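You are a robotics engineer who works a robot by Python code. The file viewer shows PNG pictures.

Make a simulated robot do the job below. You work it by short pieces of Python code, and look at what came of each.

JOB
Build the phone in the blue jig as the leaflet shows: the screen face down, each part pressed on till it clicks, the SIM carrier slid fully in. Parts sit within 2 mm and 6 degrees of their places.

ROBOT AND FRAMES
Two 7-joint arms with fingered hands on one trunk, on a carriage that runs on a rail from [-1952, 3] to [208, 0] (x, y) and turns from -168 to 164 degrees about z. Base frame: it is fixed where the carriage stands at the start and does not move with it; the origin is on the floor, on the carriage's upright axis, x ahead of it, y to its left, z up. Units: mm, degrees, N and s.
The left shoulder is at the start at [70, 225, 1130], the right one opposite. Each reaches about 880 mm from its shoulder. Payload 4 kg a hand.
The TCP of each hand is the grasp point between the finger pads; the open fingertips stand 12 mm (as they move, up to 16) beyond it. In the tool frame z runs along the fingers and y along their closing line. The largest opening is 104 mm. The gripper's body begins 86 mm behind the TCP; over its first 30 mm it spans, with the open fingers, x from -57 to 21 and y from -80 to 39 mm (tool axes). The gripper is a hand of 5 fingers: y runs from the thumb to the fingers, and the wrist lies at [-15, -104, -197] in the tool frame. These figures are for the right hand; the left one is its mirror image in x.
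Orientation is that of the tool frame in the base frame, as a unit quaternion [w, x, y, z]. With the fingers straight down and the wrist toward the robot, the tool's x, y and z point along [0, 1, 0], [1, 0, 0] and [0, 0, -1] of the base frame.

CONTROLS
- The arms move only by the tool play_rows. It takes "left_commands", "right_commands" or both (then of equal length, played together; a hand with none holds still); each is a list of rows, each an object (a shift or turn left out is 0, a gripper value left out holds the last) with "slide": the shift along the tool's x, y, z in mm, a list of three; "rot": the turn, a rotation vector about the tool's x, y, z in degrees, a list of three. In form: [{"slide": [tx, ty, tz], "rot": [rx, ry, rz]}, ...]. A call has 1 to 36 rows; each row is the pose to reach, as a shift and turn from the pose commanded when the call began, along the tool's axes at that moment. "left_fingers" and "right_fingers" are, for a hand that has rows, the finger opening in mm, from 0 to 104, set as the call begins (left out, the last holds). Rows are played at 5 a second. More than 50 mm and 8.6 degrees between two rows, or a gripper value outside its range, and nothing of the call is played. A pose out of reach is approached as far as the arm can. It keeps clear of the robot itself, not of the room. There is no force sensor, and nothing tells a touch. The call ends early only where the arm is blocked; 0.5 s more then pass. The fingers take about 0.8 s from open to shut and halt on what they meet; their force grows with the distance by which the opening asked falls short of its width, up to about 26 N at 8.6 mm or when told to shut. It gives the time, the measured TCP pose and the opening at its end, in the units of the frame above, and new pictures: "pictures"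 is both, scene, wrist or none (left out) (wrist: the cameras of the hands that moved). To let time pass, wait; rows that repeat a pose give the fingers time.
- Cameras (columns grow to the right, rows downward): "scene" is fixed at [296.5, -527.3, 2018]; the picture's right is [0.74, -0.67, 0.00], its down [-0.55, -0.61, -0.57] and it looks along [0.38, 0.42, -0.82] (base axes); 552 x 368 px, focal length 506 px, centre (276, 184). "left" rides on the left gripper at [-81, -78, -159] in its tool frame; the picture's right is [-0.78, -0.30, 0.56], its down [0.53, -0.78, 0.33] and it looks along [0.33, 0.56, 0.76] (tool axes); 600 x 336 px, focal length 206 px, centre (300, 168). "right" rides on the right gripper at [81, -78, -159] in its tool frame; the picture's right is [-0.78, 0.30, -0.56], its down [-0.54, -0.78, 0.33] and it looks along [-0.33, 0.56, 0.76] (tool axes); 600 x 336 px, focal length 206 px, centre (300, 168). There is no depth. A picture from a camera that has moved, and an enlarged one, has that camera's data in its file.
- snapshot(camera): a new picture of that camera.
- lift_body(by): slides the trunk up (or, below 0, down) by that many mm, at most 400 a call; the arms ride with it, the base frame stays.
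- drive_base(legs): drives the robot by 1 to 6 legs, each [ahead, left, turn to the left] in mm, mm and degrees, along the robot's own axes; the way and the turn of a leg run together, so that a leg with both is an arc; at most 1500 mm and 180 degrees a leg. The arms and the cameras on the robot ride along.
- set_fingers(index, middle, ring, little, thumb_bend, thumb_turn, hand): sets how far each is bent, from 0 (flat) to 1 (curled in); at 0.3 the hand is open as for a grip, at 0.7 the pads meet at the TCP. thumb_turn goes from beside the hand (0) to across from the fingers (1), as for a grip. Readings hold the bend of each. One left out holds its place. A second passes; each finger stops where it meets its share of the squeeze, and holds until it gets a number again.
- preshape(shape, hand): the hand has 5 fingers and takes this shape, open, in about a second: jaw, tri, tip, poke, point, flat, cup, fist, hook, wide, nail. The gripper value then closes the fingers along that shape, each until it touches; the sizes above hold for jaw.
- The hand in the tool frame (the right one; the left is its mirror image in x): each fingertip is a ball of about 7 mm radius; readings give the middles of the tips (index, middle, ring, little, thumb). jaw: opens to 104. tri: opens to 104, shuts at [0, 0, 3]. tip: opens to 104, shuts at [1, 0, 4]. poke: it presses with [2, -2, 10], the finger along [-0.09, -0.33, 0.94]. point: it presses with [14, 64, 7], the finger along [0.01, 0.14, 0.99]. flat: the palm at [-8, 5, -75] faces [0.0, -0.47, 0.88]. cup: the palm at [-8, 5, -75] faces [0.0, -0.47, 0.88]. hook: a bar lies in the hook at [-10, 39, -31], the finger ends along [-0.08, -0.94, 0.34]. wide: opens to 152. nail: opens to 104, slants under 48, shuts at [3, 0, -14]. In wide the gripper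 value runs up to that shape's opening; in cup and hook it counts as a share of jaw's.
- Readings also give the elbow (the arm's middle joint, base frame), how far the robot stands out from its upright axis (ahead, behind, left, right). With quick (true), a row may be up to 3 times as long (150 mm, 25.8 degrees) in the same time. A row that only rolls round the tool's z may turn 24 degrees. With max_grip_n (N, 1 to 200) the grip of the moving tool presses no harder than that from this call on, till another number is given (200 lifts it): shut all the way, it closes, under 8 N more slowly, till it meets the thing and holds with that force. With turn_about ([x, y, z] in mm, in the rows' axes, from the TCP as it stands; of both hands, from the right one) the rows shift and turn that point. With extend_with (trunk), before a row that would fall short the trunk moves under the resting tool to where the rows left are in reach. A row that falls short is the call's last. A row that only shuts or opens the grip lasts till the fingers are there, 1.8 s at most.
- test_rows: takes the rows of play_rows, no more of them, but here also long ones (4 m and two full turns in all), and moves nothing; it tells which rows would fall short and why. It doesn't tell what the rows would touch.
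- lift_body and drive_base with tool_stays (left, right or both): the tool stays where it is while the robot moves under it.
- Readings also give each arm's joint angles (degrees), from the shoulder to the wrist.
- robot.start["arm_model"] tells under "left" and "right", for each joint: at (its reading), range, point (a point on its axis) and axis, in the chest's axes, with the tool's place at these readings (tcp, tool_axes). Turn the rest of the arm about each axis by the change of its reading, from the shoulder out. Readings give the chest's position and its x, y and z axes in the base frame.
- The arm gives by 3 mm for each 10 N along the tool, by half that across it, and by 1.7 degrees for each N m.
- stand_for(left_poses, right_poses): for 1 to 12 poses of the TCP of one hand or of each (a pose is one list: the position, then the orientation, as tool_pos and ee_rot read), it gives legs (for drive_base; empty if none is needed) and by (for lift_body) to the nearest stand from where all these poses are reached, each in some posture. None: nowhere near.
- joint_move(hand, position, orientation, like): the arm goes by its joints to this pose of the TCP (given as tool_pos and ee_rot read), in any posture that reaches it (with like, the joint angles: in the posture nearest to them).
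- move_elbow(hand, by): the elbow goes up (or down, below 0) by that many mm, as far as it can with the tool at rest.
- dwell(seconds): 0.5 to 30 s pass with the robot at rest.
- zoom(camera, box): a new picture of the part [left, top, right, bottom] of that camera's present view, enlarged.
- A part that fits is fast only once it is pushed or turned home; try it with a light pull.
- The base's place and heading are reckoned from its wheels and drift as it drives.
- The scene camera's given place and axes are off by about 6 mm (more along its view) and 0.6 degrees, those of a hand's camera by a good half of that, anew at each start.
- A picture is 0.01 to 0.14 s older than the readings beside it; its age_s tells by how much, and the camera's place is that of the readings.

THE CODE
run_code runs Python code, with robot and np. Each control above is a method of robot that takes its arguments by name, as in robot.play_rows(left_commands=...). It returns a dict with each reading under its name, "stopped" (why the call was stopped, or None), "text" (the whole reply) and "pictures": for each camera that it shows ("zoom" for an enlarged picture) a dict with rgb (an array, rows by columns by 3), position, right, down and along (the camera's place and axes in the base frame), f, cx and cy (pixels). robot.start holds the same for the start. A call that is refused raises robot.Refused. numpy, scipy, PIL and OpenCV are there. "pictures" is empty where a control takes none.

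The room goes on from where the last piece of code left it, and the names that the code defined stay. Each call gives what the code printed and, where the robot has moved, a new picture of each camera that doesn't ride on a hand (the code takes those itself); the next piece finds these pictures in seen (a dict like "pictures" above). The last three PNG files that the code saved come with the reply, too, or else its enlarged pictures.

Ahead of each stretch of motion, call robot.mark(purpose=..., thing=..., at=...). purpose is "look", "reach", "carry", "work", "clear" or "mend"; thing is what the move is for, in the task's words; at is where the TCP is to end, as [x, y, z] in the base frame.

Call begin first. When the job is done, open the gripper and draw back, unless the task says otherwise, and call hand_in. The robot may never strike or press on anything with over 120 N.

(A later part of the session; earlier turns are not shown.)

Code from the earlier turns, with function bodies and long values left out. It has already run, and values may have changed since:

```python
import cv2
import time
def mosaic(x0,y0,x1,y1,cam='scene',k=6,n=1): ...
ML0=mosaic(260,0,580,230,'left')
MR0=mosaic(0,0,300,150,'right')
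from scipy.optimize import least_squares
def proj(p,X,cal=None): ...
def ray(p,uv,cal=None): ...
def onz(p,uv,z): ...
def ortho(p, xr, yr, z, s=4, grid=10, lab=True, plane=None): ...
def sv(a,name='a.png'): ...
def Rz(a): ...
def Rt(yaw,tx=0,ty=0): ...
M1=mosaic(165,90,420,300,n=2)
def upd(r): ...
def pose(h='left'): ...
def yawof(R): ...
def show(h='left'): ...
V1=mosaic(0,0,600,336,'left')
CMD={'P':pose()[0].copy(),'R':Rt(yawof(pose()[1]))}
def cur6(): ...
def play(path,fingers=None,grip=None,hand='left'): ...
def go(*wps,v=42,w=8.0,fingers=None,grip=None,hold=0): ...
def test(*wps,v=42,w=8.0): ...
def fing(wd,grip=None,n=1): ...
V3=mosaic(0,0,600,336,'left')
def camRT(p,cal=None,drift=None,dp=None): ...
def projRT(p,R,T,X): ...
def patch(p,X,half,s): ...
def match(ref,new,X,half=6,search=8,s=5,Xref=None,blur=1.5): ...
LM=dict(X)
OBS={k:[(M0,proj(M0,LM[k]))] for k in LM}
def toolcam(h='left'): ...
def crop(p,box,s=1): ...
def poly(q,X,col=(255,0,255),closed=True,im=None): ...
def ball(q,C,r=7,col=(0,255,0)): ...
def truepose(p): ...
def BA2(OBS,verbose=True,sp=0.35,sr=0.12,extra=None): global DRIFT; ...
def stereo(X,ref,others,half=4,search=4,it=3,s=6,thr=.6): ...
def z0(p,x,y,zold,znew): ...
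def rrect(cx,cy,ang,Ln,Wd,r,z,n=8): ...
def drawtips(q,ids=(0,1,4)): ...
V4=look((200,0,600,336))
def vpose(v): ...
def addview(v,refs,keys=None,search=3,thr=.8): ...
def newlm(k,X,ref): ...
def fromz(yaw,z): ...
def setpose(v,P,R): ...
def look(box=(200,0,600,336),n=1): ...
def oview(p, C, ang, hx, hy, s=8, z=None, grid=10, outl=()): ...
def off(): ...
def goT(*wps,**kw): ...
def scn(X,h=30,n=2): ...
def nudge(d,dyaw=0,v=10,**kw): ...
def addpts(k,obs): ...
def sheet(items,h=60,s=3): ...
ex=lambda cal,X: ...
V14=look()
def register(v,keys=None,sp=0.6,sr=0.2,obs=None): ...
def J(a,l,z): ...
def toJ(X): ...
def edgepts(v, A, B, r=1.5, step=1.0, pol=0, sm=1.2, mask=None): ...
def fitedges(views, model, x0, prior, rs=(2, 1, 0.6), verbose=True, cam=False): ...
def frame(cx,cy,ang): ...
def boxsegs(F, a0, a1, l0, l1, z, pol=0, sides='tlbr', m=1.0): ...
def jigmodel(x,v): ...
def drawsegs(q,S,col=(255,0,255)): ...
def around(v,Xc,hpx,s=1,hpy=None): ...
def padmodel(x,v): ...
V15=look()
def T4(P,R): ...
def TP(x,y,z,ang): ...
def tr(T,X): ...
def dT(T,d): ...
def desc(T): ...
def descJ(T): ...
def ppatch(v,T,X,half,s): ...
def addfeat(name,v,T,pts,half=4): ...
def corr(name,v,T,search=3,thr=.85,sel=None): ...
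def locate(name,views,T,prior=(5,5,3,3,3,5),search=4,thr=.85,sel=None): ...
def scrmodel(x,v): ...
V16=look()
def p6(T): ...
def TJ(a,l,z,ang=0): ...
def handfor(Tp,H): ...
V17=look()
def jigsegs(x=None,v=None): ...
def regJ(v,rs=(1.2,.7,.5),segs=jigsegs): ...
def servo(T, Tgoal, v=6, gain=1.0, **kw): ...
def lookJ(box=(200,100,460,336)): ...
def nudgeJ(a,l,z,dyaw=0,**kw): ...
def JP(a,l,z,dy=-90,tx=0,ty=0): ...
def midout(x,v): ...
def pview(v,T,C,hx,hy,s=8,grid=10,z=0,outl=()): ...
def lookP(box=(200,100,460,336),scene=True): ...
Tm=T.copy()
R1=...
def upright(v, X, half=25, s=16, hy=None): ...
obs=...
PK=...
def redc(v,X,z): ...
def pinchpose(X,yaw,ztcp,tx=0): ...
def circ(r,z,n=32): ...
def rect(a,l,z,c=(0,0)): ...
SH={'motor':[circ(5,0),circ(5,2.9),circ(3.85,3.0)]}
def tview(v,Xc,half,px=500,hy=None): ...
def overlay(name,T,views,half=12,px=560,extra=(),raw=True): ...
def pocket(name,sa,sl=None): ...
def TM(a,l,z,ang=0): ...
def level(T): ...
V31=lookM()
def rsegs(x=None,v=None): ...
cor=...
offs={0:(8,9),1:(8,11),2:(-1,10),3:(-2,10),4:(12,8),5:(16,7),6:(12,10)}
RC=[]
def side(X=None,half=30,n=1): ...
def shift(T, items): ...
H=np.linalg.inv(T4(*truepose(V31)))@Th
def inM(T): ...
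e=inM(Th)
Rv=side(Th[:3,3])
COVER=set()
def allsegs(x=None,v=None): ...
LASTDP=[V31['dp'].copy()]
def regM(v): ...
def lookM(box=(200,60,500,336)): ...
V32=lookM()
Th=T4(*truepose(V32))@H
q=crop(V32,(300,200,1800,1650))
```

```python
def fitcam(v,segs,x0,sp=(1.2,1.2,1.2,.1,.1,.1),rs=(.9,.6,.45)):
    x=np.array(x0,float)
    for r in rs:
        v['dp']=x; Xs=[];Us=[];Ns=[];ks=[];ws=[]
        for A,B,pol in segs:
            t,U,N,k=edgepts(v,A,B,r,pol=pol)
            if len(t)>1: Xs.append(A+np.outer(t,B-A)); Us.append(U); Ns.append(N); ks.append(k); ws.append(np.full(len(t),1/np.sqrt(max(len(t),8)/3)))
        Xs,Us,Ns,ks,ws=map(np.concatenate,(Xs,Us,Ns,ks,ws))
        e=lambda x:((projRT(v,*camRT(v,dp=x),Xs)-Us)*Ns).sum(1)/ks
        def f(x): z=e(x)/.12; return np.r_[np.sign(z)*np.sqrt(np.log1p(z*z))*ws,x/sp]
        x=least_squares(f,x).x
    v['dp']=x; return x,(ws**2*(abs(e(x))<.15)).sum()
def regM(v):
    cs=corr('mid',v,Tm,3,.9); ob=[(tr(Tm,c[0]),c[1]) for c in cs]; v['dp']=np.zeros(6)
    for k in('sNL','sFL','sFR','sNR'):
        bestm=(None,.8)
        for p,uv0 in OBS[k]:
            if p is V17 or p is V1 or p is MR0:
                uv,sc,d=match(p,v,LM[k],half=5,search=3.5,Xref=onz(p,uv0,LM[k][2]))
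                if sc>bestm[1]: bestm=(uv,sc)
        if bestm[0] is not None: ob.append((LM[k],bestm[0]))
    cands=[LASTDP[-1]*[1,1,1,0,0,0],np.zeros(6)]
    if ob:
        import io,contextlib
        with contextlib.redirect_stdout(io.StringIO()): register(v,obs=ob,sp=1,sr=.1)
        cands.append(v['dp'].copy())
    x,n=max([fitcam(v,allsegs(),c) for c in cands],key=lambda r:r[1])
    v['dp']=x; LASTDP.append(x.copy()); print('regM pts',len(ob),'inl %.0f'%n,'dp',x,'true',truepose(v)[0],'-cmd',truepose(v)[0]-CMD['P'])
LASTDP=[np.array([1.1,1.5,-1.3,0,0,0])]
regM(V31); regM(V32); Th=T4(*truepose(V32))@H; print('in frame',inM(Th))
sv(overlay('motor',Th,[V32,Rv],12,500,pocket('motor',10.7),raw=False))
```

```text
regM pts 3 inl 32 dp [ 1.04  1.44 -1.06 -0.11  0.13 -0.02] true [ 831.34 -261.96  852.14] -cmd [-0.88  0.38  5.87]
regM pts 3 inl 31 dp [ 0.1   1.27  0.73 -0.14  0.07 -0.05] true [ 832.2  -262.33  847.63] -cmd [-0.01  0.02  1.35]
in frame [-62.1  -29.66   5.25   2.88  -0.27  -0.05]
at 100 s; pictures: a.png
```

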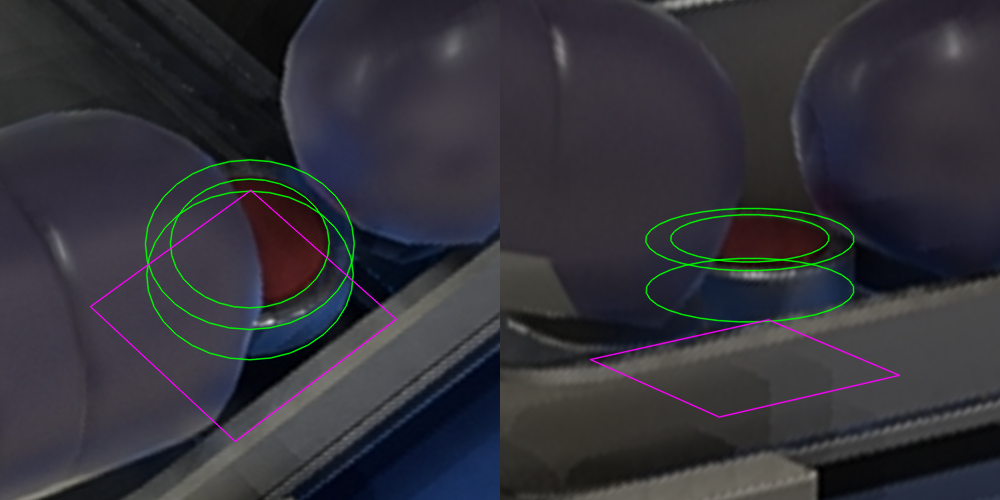

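```python
nudgeJ(0.15,0.65,-1.0,v=2,hold=1)
V33=lookM(); Th=T4(*truepose(V33))@H; print('in frame',inM(Th)); Rv=side(Th[:3,3])
e=inM(Th)
sv(overlay('motor',Th,[V33,Rv],12,400,pocket('motor',10.7),raw=False),'b.png')
if abs(e[0]-PK['motor'][0])<.5 and abs(e[1]-PK['motor'][1])<.5:
    fing(12)
    nudgeJ(0,0,12,v=6)
    V34=lookM(); Rv=side(); Tp=TM(*PK['motor'],0.5)
    sv(overlay('motor',Tp,[V34,scn(Tp[:3,3],15)],12,500,pocket('motor',10.7)))
```

```text
t 100.3 at [ 831.9 -259.8  846.4] err [-0.37  1.88  1.13] rot err [ 0.01 -0.16  0.08] w 3.5
regM pts 4 inl 29 dp [ 0.25 -0.96 -0.05 -0.03  0.04 -0.06] true [ 832.15 -260.76  846.35] -cmd [-0.12  0.92  1.08]
in frame [-61.93 -28.11   3.97   2.86  -0.32   0.05]
side reg 7 [-0.82 -0.04  0.78 -0.16  0.14 -0.08]
at 100 s; pictures: scene, b.png
```

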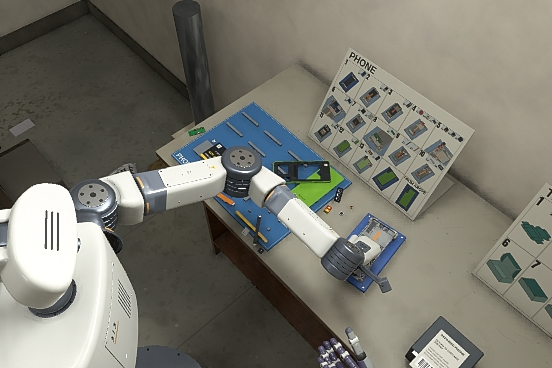

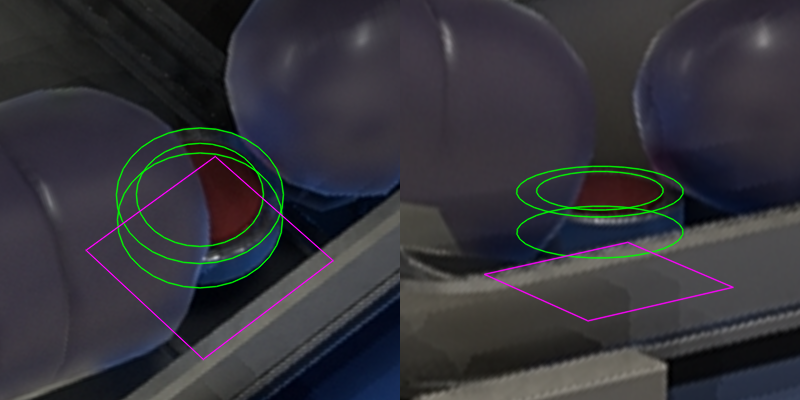

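```python
nudgeJ(0,-0.35,0,v=2,hold=1)
V33=lookM(); Th=T4(*truepose(V33))@H; e=inM(Th); print('in frame',e)
if abs(e[0]-PK['motor'][0])<.5 and abs(e[1]-PK['motor'][1])<.5:
    fing(12)
    nudgeJ(0,0,12,v=6)
    V34=lookM(); Rv=side(); Tp=TM(*PK['motor'],0.5)
    sv(overlay('motor',Tp,[V34,scn(Tp[:3,3],15)],12,500,pocket('motor',10.7)))
else: sv(overlay('motor',Th,[V33],12,300,pocket('motor',10.7),raw=False))
```

```text
t 100.8 at [ 831.9 -259.8  846.4] err [-0.42  2.23  1.13] rot err [ 0.01 -0.16  0.08] w 3.5
regM pts 3 inl 31 dp [ 0.65 -0.9  -0.95 -0.14  0.03 -0.05] true [ 832.55 -260.7   845.45] -cmd [0.23 1.33 0.18]
in frame [-61.53 -28.09   3.07   2.88  -0.31  -0.06]
at 101 s; pictures: scene, a.png
```

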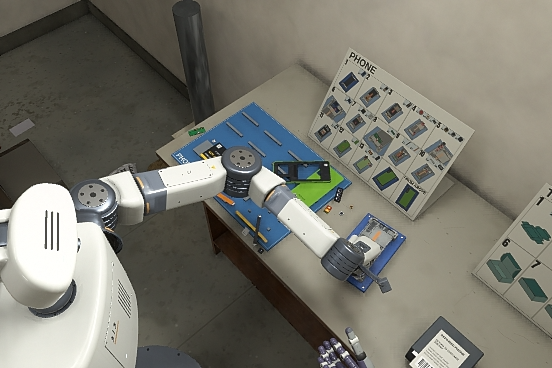

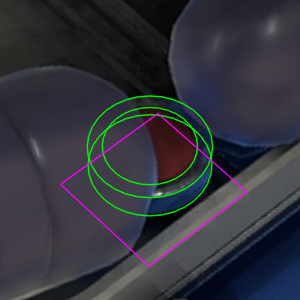

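```python
fing(12)
robot.mark(purpose='clear',thing='vibration motor',at=(CMD['P']+[0,0,25]).round().tolist())
nudgeJ(0,0,25,v=9)
V34=lookM(); Rv=side(); Tp=TM(*PK['motor'],0.5); S34=scn(Tp[:3,3],15)
sv(overlay('motor',Tp,[V34,S34],12,500,pocket('motor',10.7)))
```

```text
w 12.7 [[-4.4, 11.0, -14.0], [8.5, -3.1, -57.2], [25.1, -6.7, -64.9], [36.8, -5.4, -69.4], [-2.4, -16.6, -16.1]] [-0.22  2.23  1.63]
t 103.1 at [ 830.1 -261.5  870.6] err [-2.22  0.53  0.33] rot err [ 0.01 -0.16  0.08] w 11.7
regM pts 4 inl 39 dp [ 2.09  0.62 -1.1  -0.07 -0.01 -0.03] true [ 832.19 -260.88  869.5 ] -cmd [-0.13  1.15 -0.78]
side reg 7 [-1.08  0.19  0.53 -0.11  0.1  -0.13]
at 103 s; pictures: scene, a.png
```

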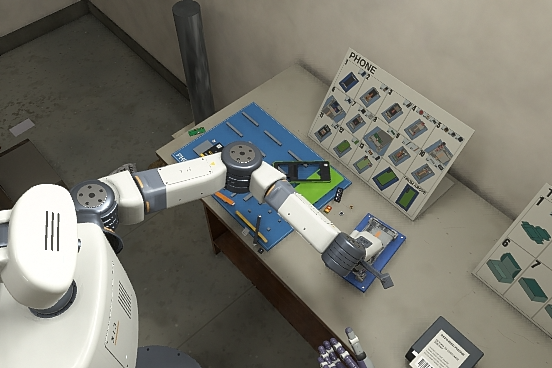

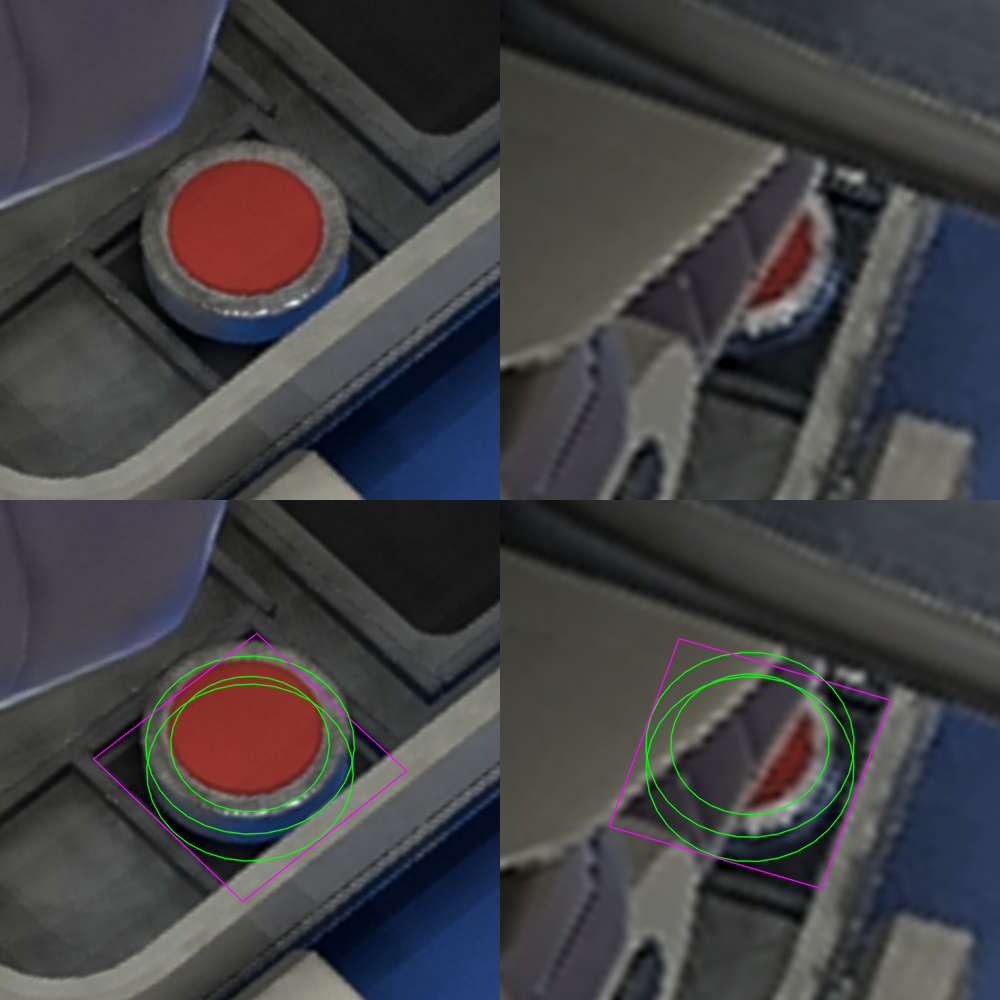

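```python
robot.mark(purpose='work',thing='vibration motor',at=TM(*PK['motor'],12)[:3,3].round().tolist())
nudgeJ(3,0,6,v=9)
upd(robot.preshape(shape='poke',hand='left')); show()
V35=lookM(); P,R=truepose(V35); Rv=side(P)
q=upright(Rv,P+[0,0,0],45,10,28); q2=upright(V35,P+[0,0,-8],28,10,28)
for i in (0,): ball(q,P+R@V35['tips'][i]); ball(q2,P+R@V35['tips'][i])
sv(np.hstack([q['rgb'],q2['rgb']]))
```

```text
t 103.8 at [ 834.7 -262.1  876.3] err [-0.59 -0.5   0.03] rot err [ 0.01 -0.16  0.08] w 11.9
t 105.4 left [ 834.6 -262.2  876.5] yaw 8.28 z-axis [0.0028, 0.0002, -1.0] w 0.0 poke 
 q [78.3, 25.0, -82.2, 80.1, 42.2, -95.8, 96.7] elbow [713.8, 59.0, 1071.1] chest [197.3, 0.4, 1133.8] 
 tips [[-1.9, 3.6, 3.7], [8.9, -2.8, -44.7], [25.4, -6.9, -53.4], [37.9, -7.5, -55.5], [-10.1, -0.2, -38.3]]
regM pts 5 inl 49 dp [ 0.08  0.14 -0.46 -0.09 -0.01 -0.03] true [ 834.68 -262.06  876.04] -cmd [-0.61 -0.46 -0.23]
side reg 6 [-1.11  0.12  0.28 -0.1   0.1  -0.13]
at 105 s; pictures: scene, a.png
```

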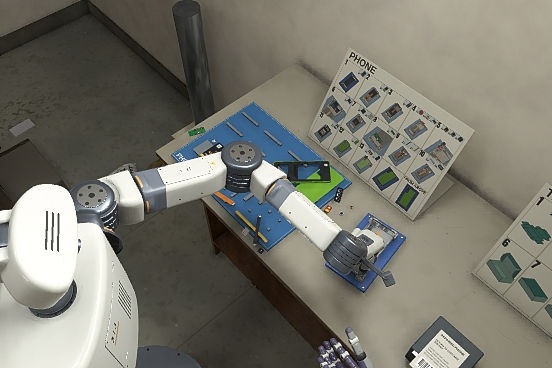

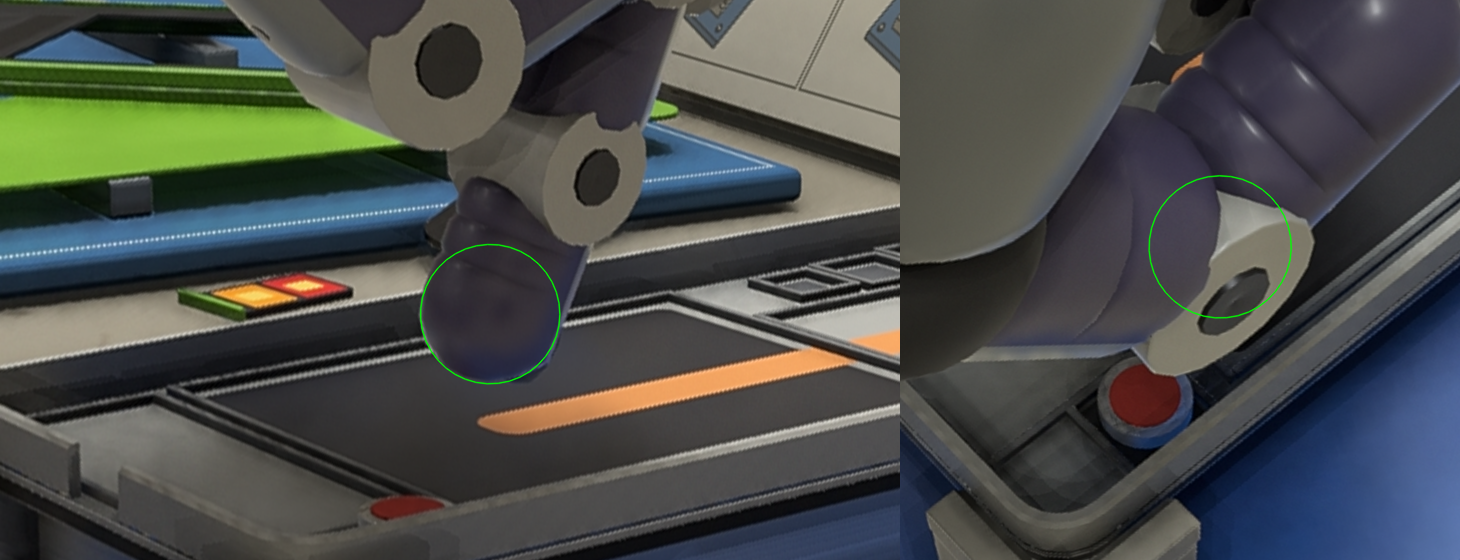

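```python
POKE=np.array([-1.9,3.6,3.7])
def pokepose(a,l,ztop,yaw,dz=0):
    Xb=TM(a,l,ztop+7+dz)[:3,3]; return list(Xb-Rt(yaw)@POKE)+[yaw]
OFF=np.array([-0.3,0.3,0.2]); Rb=Rv
a,l=PK['motor']
goT(pokepose(a-.5,l+.9,3.6,8.2,3),v=8); goT(pokepose(a-.5,l+.9,3.6,8.2,-7),v=3,hold=1); show()
Rp=side()
goT(pokepose(a,l+.9,3.6,8.2,16),v=9)
V36=lookM(); Ra=side(); Tp=TM(a,l,0)
sv(np.vstack([np.hstack([upright(v,Tp[:3,3]+[0,0,5],12,22,8)['rgb'] for v in (Rb,Rp,Ra)]),overlay('motor',Tp,[V35,V36,Ra],12,528,pocket('motor',10.7),raw=False)]))
```

```text
t 106.5 at [ 824.4 -260.2  866.3] err [-1.17  2.26 -0.33] rot err [-0.15 -0.17  0.08] w 0.0
t 107.7 at [ 825.2 -261.9  861.4] err [-0.35  0.57  4.77] rot err [-0.14 -0.33  0.08] w 0.0
t 107.7 left [ 825.2 -261.9  861.4] yaw 8.28 z-axis [0.0058, -0.0024, -1.0] w 0.0 poke 
 q [76.7, 24.7, -82.5, 81.0, 41.0, -95.7, 98.2] elbow [710.3, 59.2, 1061.3] chest [196.3, 0.1, 1134.2] 
 tips [[-2.8, -1.0, 2.9], [8.9, -4.3, -46.6], [24.9, -6.7, -54.3], [37.2, -8.2, -60.7], [-6.1, -3.0, -41.0]]
side reg 7 [-1.74  0.26  0.81 -0.11  0.06 -0.14]
t 108.9 at [ 826.  -261.7  879.9] err [-0.09  0.67  0.27] rot err [-0.09  0.08  0.08] w 0.0
regM pts 6 inl 39 dp [ 0.36  0.19 -1.25  0.02  0.13  0.01] true [ 826.36 -261.51  878.65] -cmd [ 0.27  0.86 -0.98]
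side reg 7 [-0.98  0.09  0.24 -0.08  0.1  -0.13]
at 109 s; pictures: scene, a.png
```

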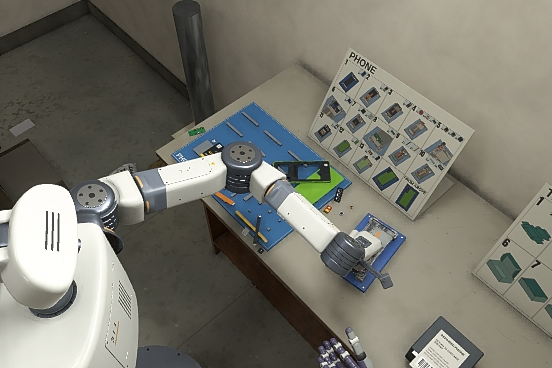

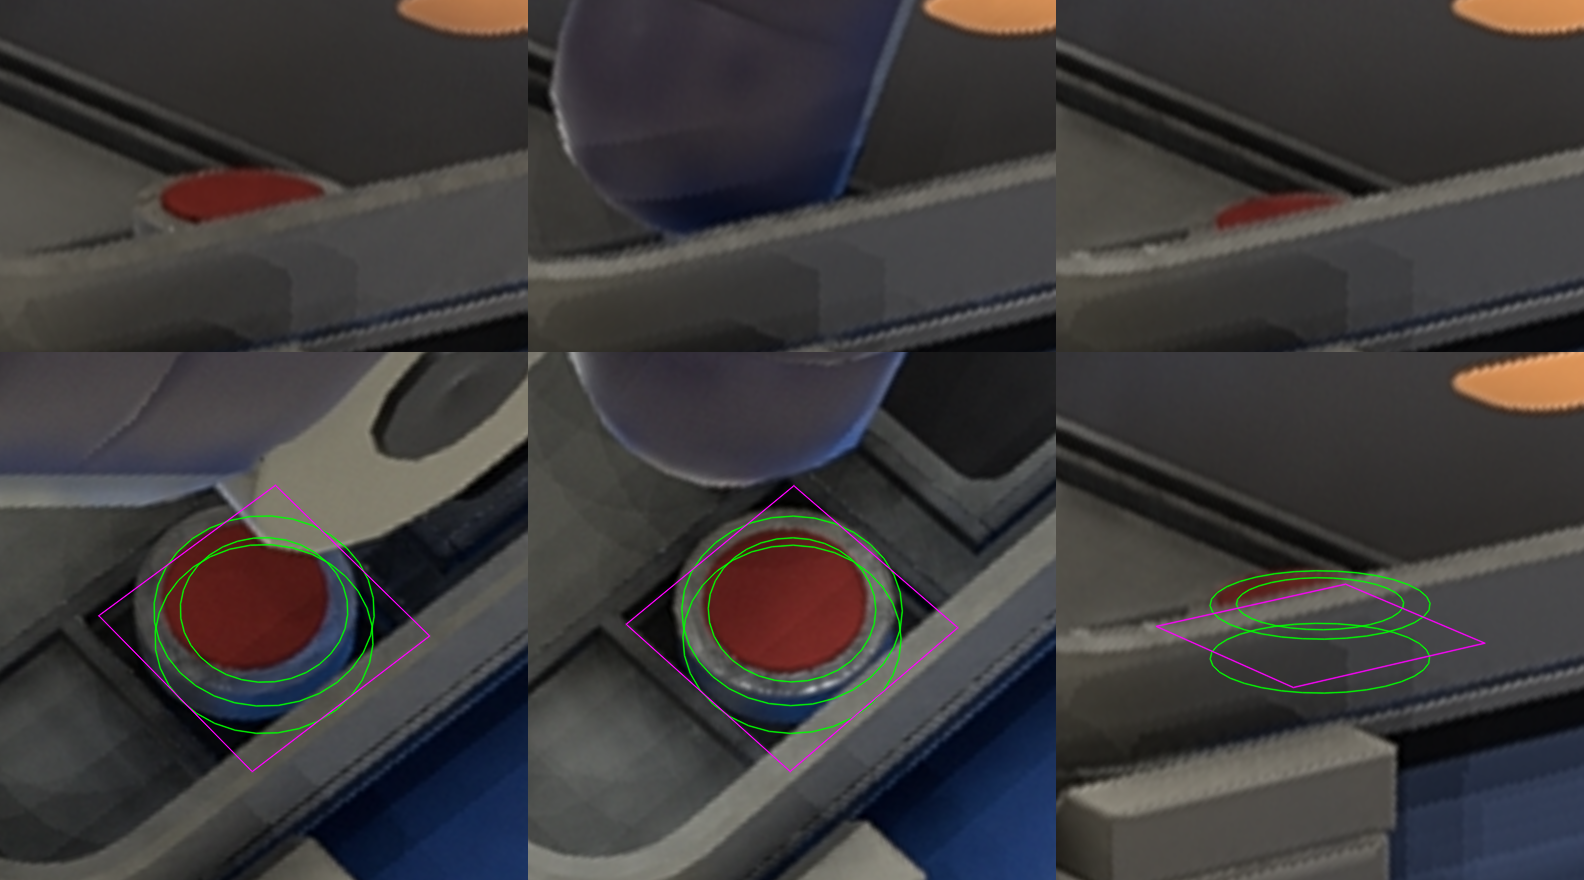

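```python
Xs=stereo(LM['sens'],V15,[V3,V4,V14,V16,M1],half=2.6)
sv(np.hstack([oview(v,Xs,0,40,40,7) for v in (V3,V14)]))
robot.mark(purpose='reach',thing='sensor (slide it clear of the battery)',at=(Xs+[0,0,11]).round().tolist())
OFF=np.array([-0.5,0.8,0.3])
g=list(Xs+[-1,0,7+7]-Rt(-90)@POKE)+[-90]
goT([825,-200,895,0],[820,280,885,-82],g,v=42,hold=1); show()
def lookT(keys,refs,box=(200,0,600,336)):
    time.sleep(1); v=look(box); addview(v,refs,keys=keys,search=4); register(v,sp=1,sr=.12); return v
V37=lookT(['bqr','b32','bLi','mb1','mb2','mb3','txtP','txtE','txtS','matNL'],[V3,V4,V14,V15,ML0])
```

```text
[821.74 340.63 832.13] err 0.13 [0.99, 0.99, 1.0, 1.0, 0.96]
t 112.5 at [823.6 344.1 847.7] err [ 0.46  0.67 -1.83] rot err [-0.23 -0.23  0.11] w 0.0
t 112.5 left [823.6 344.1 847.7] yaw -89.89 z-axis [0.004, -0.004, -1.0] w 0.0 poke 
 q [79.6, 104.4, -100.0, 73.3, 137.7, -73.1, -98.8] elbow [535.3, 448.4, 1143.8] chest [197.7, -0.3, 1134.6] 
 tips [[-2.4, 0.6, 3.3], [8.9, -4.3, -46.6], [24.9, -6.7, -54.3], [37.2, -8.2, -60.7], [-6.1, -3.0, -41.0]]
bqr 0.99 [ 0.5 -1.3]; b32 0.98 [ 0.3 -1.3]; bLi 0.99 [ 0.2 -1.3]; mb1 0.99 [ 0.  -1.6]; mb2 0.98 [ 0.3 -1.7]; mb3 0.97 [ 0.3 -1.6]; txtP 0.99 [-0.2 -1.5]; txtE 1.00 [-0.2 -1.8]; txtS 0.99 [-0.3 -2.2]; 
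reg n 9 dp [-0.11  1.05 -0.41 -0.07 -0.34 -0.02] rms 1.02 true [823.49 345.15 847.29] -cmd [ 0.36  1.72 -2.24]
at 113 s; pictures: scene, a.png
```

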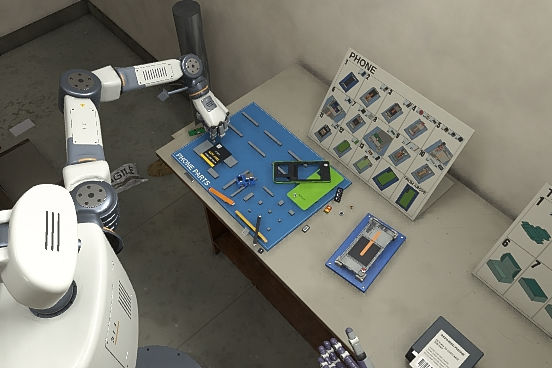

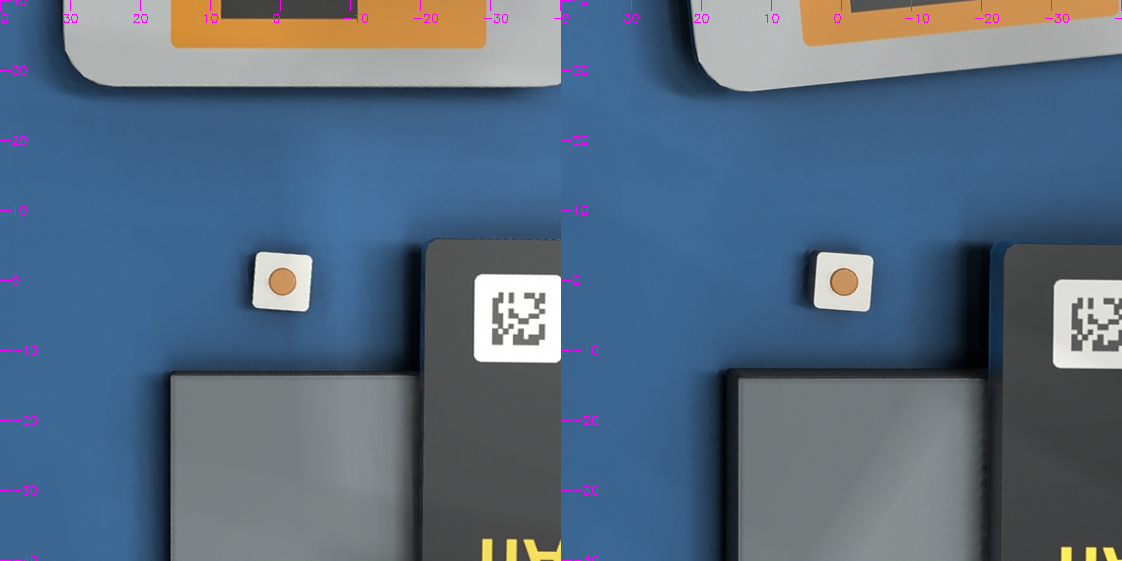

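```python
robot.mark(purpose='work',thing='sensor (slide it clear of the battery)',at=[844,341,841])
c=cur6(); c[:3]+=[-1.6,-3.8,0]
go(list(c+[0,0,-3,0,0,0]),list(c+[0,0,-6.3,0,0,0]),v=4)
go(list(c+[22,0,-6.3,0,0,0]),v=6)
go(list(c+[22,0,22,0,0,0]),v=12)
V38=lookT(['bqr','b32','bLi','mb1','mb2','mb3'],[V3,V4,V14,V15])
S38=scn([835,340,832],15)
sv(np.hstack([oview(v,[835,340,832.1],0,30,30,8) for v in (V38,S38)]))
```

```text
t 113.8 at [820.1 341.1 843.7] err [-1.44  1.47  0.47] rot err [-0.11 -0.11  0.11] w 0.0
t 115.3 at [842.7 341.1 842.6] err [-0.84  1.47 -0.63] rot err [-0.11 -0.11  0.11] w 0.0
t 116.5 at [842.5 341.2 870. ] err [-1.04  1.57 -1.53] rot err [-0.11 -0.23  0.11] w 0.0
bqr 1.00 [-0.8  0.2]; b32 1.00 [-0.8  0.2]; bLi 1.00 [-0.8  0.2]; mb1 0.99 [-1. -0.]; mb2 0.99 [-0.9 -0. ]; mb3 0.99 [-0.8  0.1]; 
reg n 6 dp [ 0.74 -0.26 -0.1   0.03 -0.01  0.06] rms 0.27 true [843.24 340.94 869.9 ] -cmd [-0.29  1.31 -1.63]
at 116 s; pictures: scene, a.png
```

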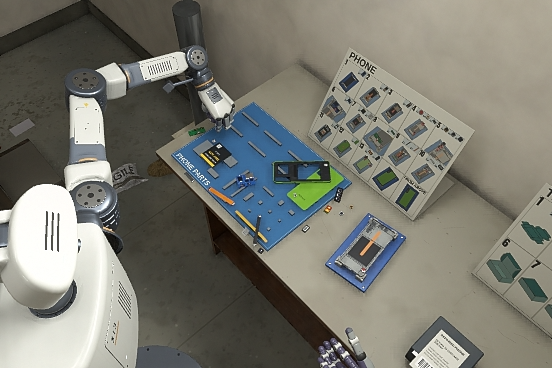

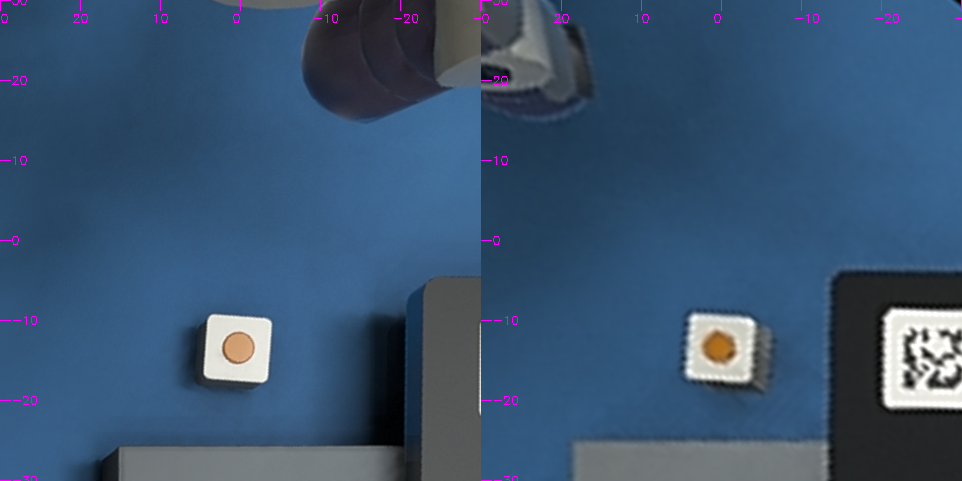

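```python
robot.mark(purpose='mend',thing='sensor (slide it clear of the battery)',at=[843,341,840])
OFF=np.array([-0.7,1.3,0.0])
goT([820,341,851,-90],[819.6,341,840.0,-90],v=9)
if pose()[0][2]>841.3: nudge([0,0,840.5-pose()[0][2]])
nudge([24,0,0],v=6); show()
nudge([-1,0,30],v=12)
V38=lookT(['bqr','b32','bLi','mb1','mb2','mb3'],[V3,V4,V14,V15])
S38=scn([835,340,832],15)
sv(np.hstack([oview(v,[835,340,832.1],0,30,30,8) for v in (V38,S38)]))
```

```text
t 118.1 at [817.9 339.1 840.2] err [-2.4 -0.6  0.2] rot err [-0.11 -0.23  0.11] w 0.0
t 119.7 at [842.1 340.9 842.5] err [-2.2  1.2  2.5] rot err [-0.11 -0.11  0.11] w 0.0
t 119.7 left [842.1 340.9 842.5] yaw -89.89 z-axis [0.002, -0.002, -1.0] w 0.0 poke 
 q [79.2, 100.6, -100.4, 68.8, 138.8, -73.3, -99.6] elbow [550.4, 440.3, 1140.6] chest [198.0, -0.3, 1134.5] 
 tips [[-2.3, 0.8, 3.3], [8.9, -4.3, -46.6], [24.9, -6.7, -54.3], [37.2, -8.2, -60.7], [-6.1, -3.0, -41.0]]
t 120.9 at [841.2 339.1 869.9] err [-2.1 -0.6 -0.1] rot err [-0.11 -0.23  0.11] w 0.0
bqr 0.99 [-1.9 -0.3]; b32 0.99 [-1.8 -0.2]; bLi 0.99 [-1.8 -0.1]; mb1 0.99 [-2.1 -0. ]; mb2 0.99 [-2.1  0. ]; mb3 0.98 [-1.9 -0. ]; 
reg n 6 dp [ 1.74  0.44  0.32  0.02 -0.01  0.08] rms 0.26 true [842.94 339.54 870.22] -cmd [-0.36 -0.16  0.22]
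at 121 s; pictures: scene, a.png
```

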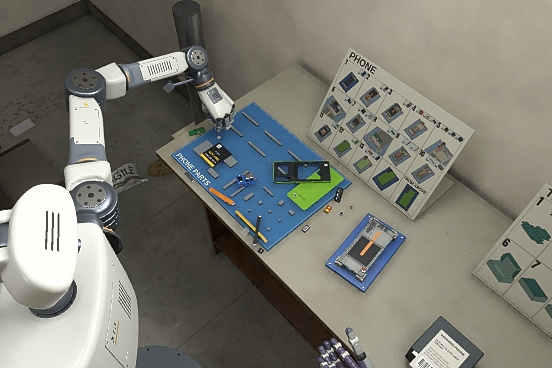

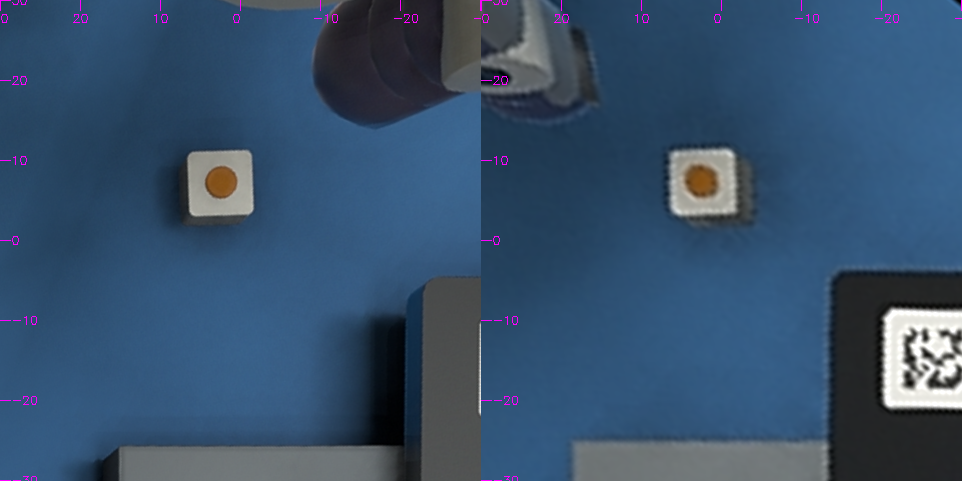

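```python
def fitrect(views,X,ang,a,l,pol=0,m=1.0,rs=(1.2,.7,.4),free=(.01,.01,.01)):
    mod=lambda x,v:boxsegs(frame(x[0],x[1],x[2]),-x[3]/2,x[3]/2,-x[4]/2,x[4]/2,x[5],pol,m=m)
    return fitedges(views,mod,[X[0],X[1],ang,a,l,X[2]],np.array([9,9,30,*free]),rs=rs)
x=fitrect([V38,S38],[842.2,342.4,832.1],1.5,8,8,1,free=(2,2,2))
SH['sens']=[rect(8,8,0),rect(8,8,4),circ(2,4.05)]
Tp=TP(x[0],x[1],828.1,x[2])
robot.mark(purpose='reach',thing='sensor',at=[843,341,821])
upd(robot.preshape(shape='nail',hand='left'))
NZ=6.6
def nailpose(T,yaw,hx=-2.4,hy=-1.2,dz=0,z=None): return list(np.r_[T[:2,3],(T[2,3] if z is None else z)-NZ+dz]-Rt(yaw)@np.array([hx,hy,0]))+[yaw]
yw=x[2]-90; OFF=np.array([-0.3,0.5,0.0])
fing(16,5)
goT(nailpose(Tp,yw,-1.4,dz=5.5),v=12,hold=1)
V39=lookT(['bqr','b32','bLi','mb1','mb2','mb3'],[V3,V4,V14,V15]); print(V39['tips'][[0,4]])
q=upright(V39,Tp[:3,3]+[0,0,5],25,14); drawtips(q:=dict(q,pose=truepose(V39),tips=V39['tips']),(0,4)); sv(q['rgb'])
print('part in tool',tr(np.linalg.inv(T4(*truepose(V39))),Tp[:3,3]))
```

```text
fit [842.3  342.43   1.83   8.12   8.17 831.93] n 48 inl 1.00 mad 0.04
w 16.3 [[-2.8, 14.2, -14.8], [8.9, -4.3, -46.6], [25.5, -7.3, -55.8], [36.6, -7.4, -61.7], [-2.4, -16.5, -14.5]] [-2.2 -0.7 -0.4]
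t 125.3 at [844.8 341.9 827.4] err [0.77 1.12 0.4 ] rot err [-0.12  0.11  0.12] w 16.1
bqr 0.99 [0.7 0.3]; b32 0.99 [1.  0.2]; bLi 1.00 [1.1 0.1]; mb1 0.99 [1.8 0. ]; mb2 0.99 [1.7 0.1]; mb3 0.97 [1.7 0.2]; 
reg n 6 dp [-0.78 -0.01  0.59  0.11  0.01 -0.3 ] rms 0.40 true [844.02 341.89 827.99] -cmd [-0.02  1.11  0.99]
[[ -2.8  14.2 -14.8]
 [ -2.4 -16.5 -14.5]]
part in tool [-1.7  -0.6  -0.11]
at 125 s; pictures: scene, a.png
```

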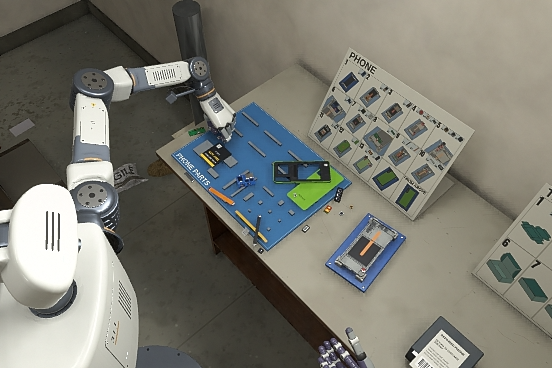

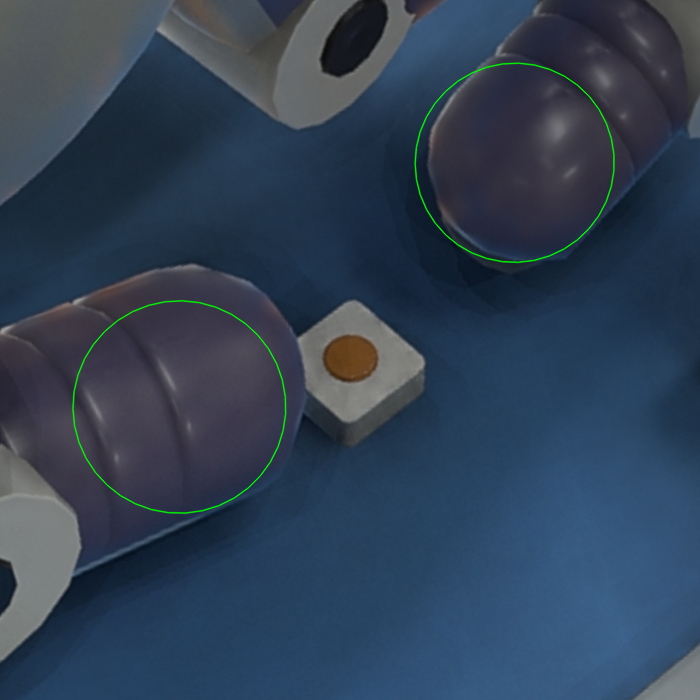

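```python
nudge([-0.3,-0.4,-6.7],v=3.5)
fing(0,5,n=2)
robot.mark(purpose='carry',thing='sensor',at=TM(*PK['sens'],0)[:3,3].round().tolist())
nudge([0,0,24],v=8)
V40=lookT(['bqr','b32','bLi','mb1','mb2','mb3'],[V3,V4,V14,V15]); print(V40['tips'][[0,4]])
H=T4([-1.9,-1.5,-6.7],Rt(yw).T@Rz(x[2])); Th=T4(*truepose(V40))@H; S40=scn(Th[:3,3],15)
sv(overlay('sens',Th,[V40,S40],12,500))
```

```text
t 126.2 at [845.6 340.2 821.2] err [ 1.87 -0.18  0.9 ] rot err [0.   0.   0.12] w 16.5
w 4.3 [[-4.2, 7.7, -14.7], [7.9, -3.3, -54.6], [23.4, -7.4, -61.8], [36.1, -7.7, -67.8], [-2.1, -12.1, -16.2]] [ 1.77 -0.48  1.  ]
t 129.5 at [843.9 342.1 845.6] err [0.17 1.72 1.3 ] rot err [0.   0.   0.12] w 3.7
bqr 0.99 [-0.3 -0.9]; b32 0.99 [-0.3 -1. ]; bLi 1.00 [-0.4 -1. ]; mb1 0.99 [-0.3 -1.2]; mb2 0.99 [-0.2 -1.2]; mb3 0.98 [-0.1 -1.1]; 
reg n 6 dp [ 0.39  0.65 -0.34 -0.    0.01 -0.04] rms 0.37 true [844.29 342.75 845.26] -cmd [0.56 2.37 0.96]
[[ -4.2   7.7 -14.7]
 [ -3.  -12.2 -14.2]]
at 129 s; pictures: scene, a.png
```

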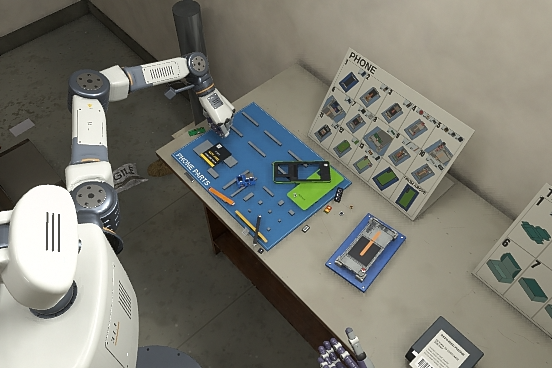

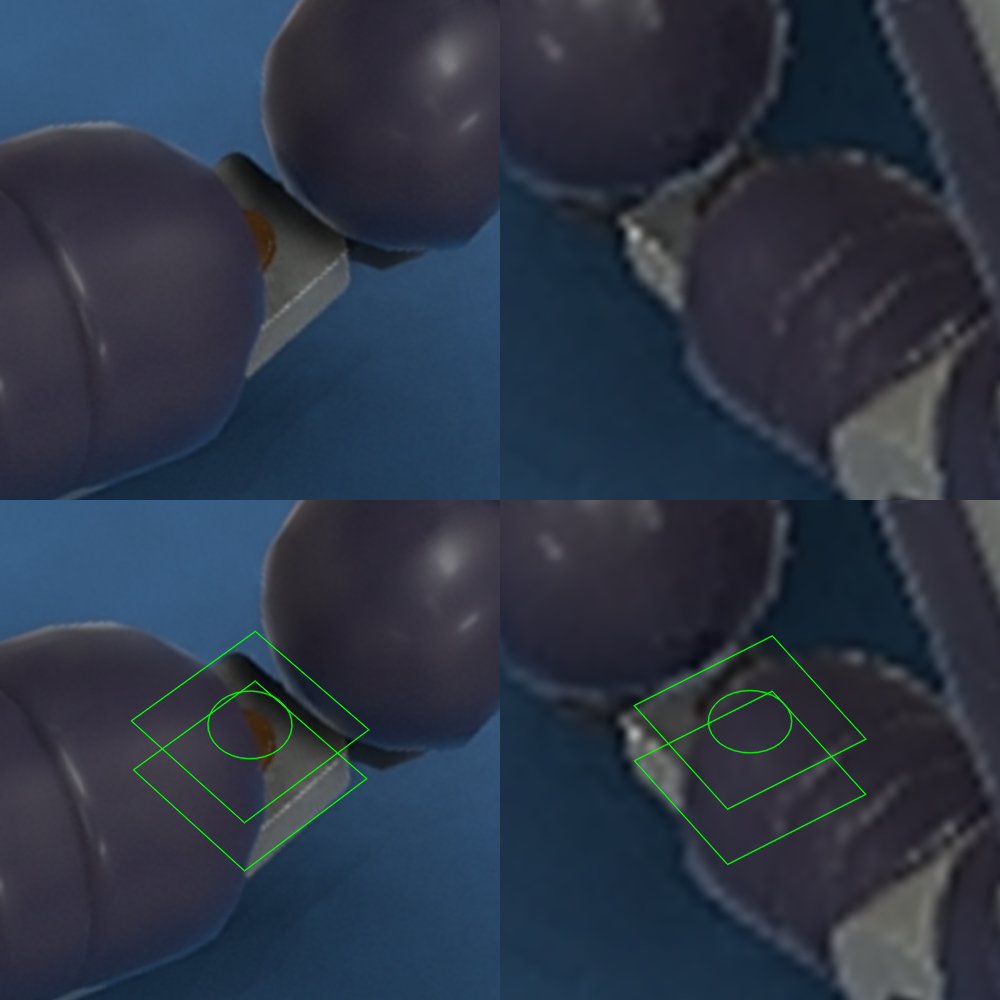

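```python
Th=shift(Th,[(V40,-0.8,0.9),(S40,-0.6,0.6)]); H=np.linalg.inv(T4(*truepose(V40)))@Th; print(H[:3,3])
def hover(name,z,H,yaw,da=0,dl=0): return list(TM(PK[name][0]+da,PK[name][1]+dl,z)[:3,3]-Rt(yaw)@H[:3,3])+[yaw]
MA=desc(Tm)[3]
g=hover('sens',10,H,MA-90)
OFF=np.array([-0.5,1.0,0.5])
goT([850,300,868,-88],[g[0]-12,g[1]+50,872,MA-90],g,v=40,hold=1)
V41=lookM(); Th=T4(*truepose(V41))@H; print('in frame',inM(Th)); Rv=side(Th[:3,3]); S41=scn(Th[:3,3],15)
Tv=Th.copy(); sv(overlay('sens',Th,[V41,Rv,S41],12,560,pocket('sens',8.7)))
```

```text
shift [ 0.04  0.76 -1.32] res [ 0.2   0.25  0.23 -0.22]
[-1.84 -2.26 -5.38]
t 133.1 at [ 962.8 -226.2  853.1] err [-1.85  2.91 -0.25] rot err [ 0.24 -0.1  -0.1 ] w 0.2
regM pts 8 inl 36 dp [-0.16  0.16 -1.37 -0.   -0.09  0.06] true [ 962.64 -226.04  851.73] -cmd [-2.01  3.06 -1.63]
in frame [73.24 -7.91  7.87 -0.04 -0.34  0.25]
at 133 s; pictures: scene, a.png
```

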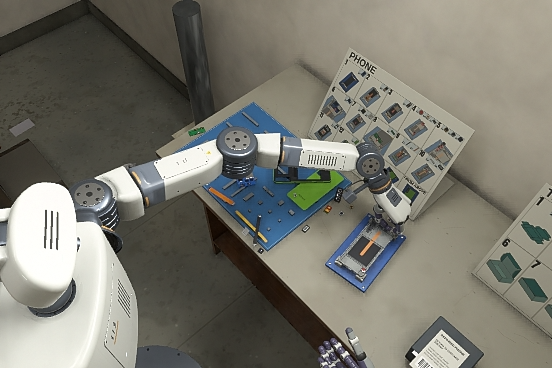

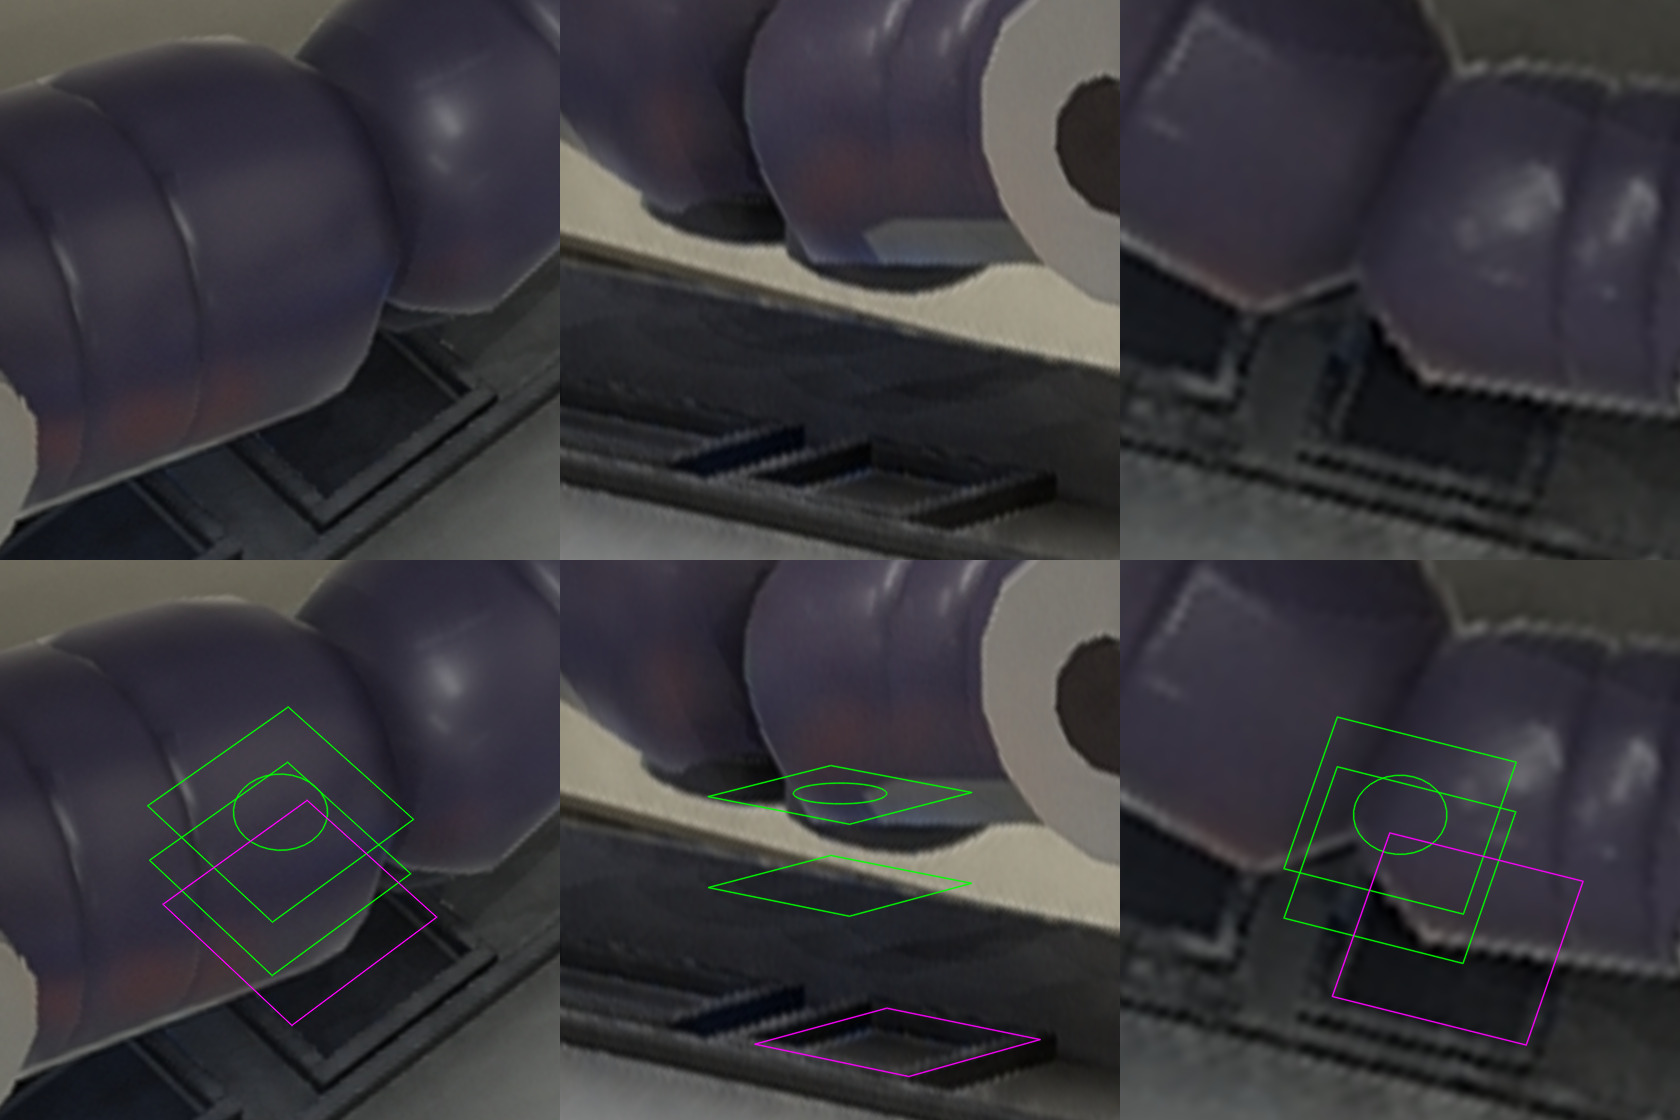

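```python
M2=mosaic(165,90,420,300); sv(ortho(M2,(650,1060),(-320,440),832,2.2,50))
q=crop(V41,(300,200,1800,1650)); drawsegs(q,allsegs()); sv(cv2.resize(q['rgb'],None,fx=.7,fy=.7,interpolation=cv2.INTER_AREA),'b.png')
```

```text
at 133 s; pictures: a.png, b.png
```

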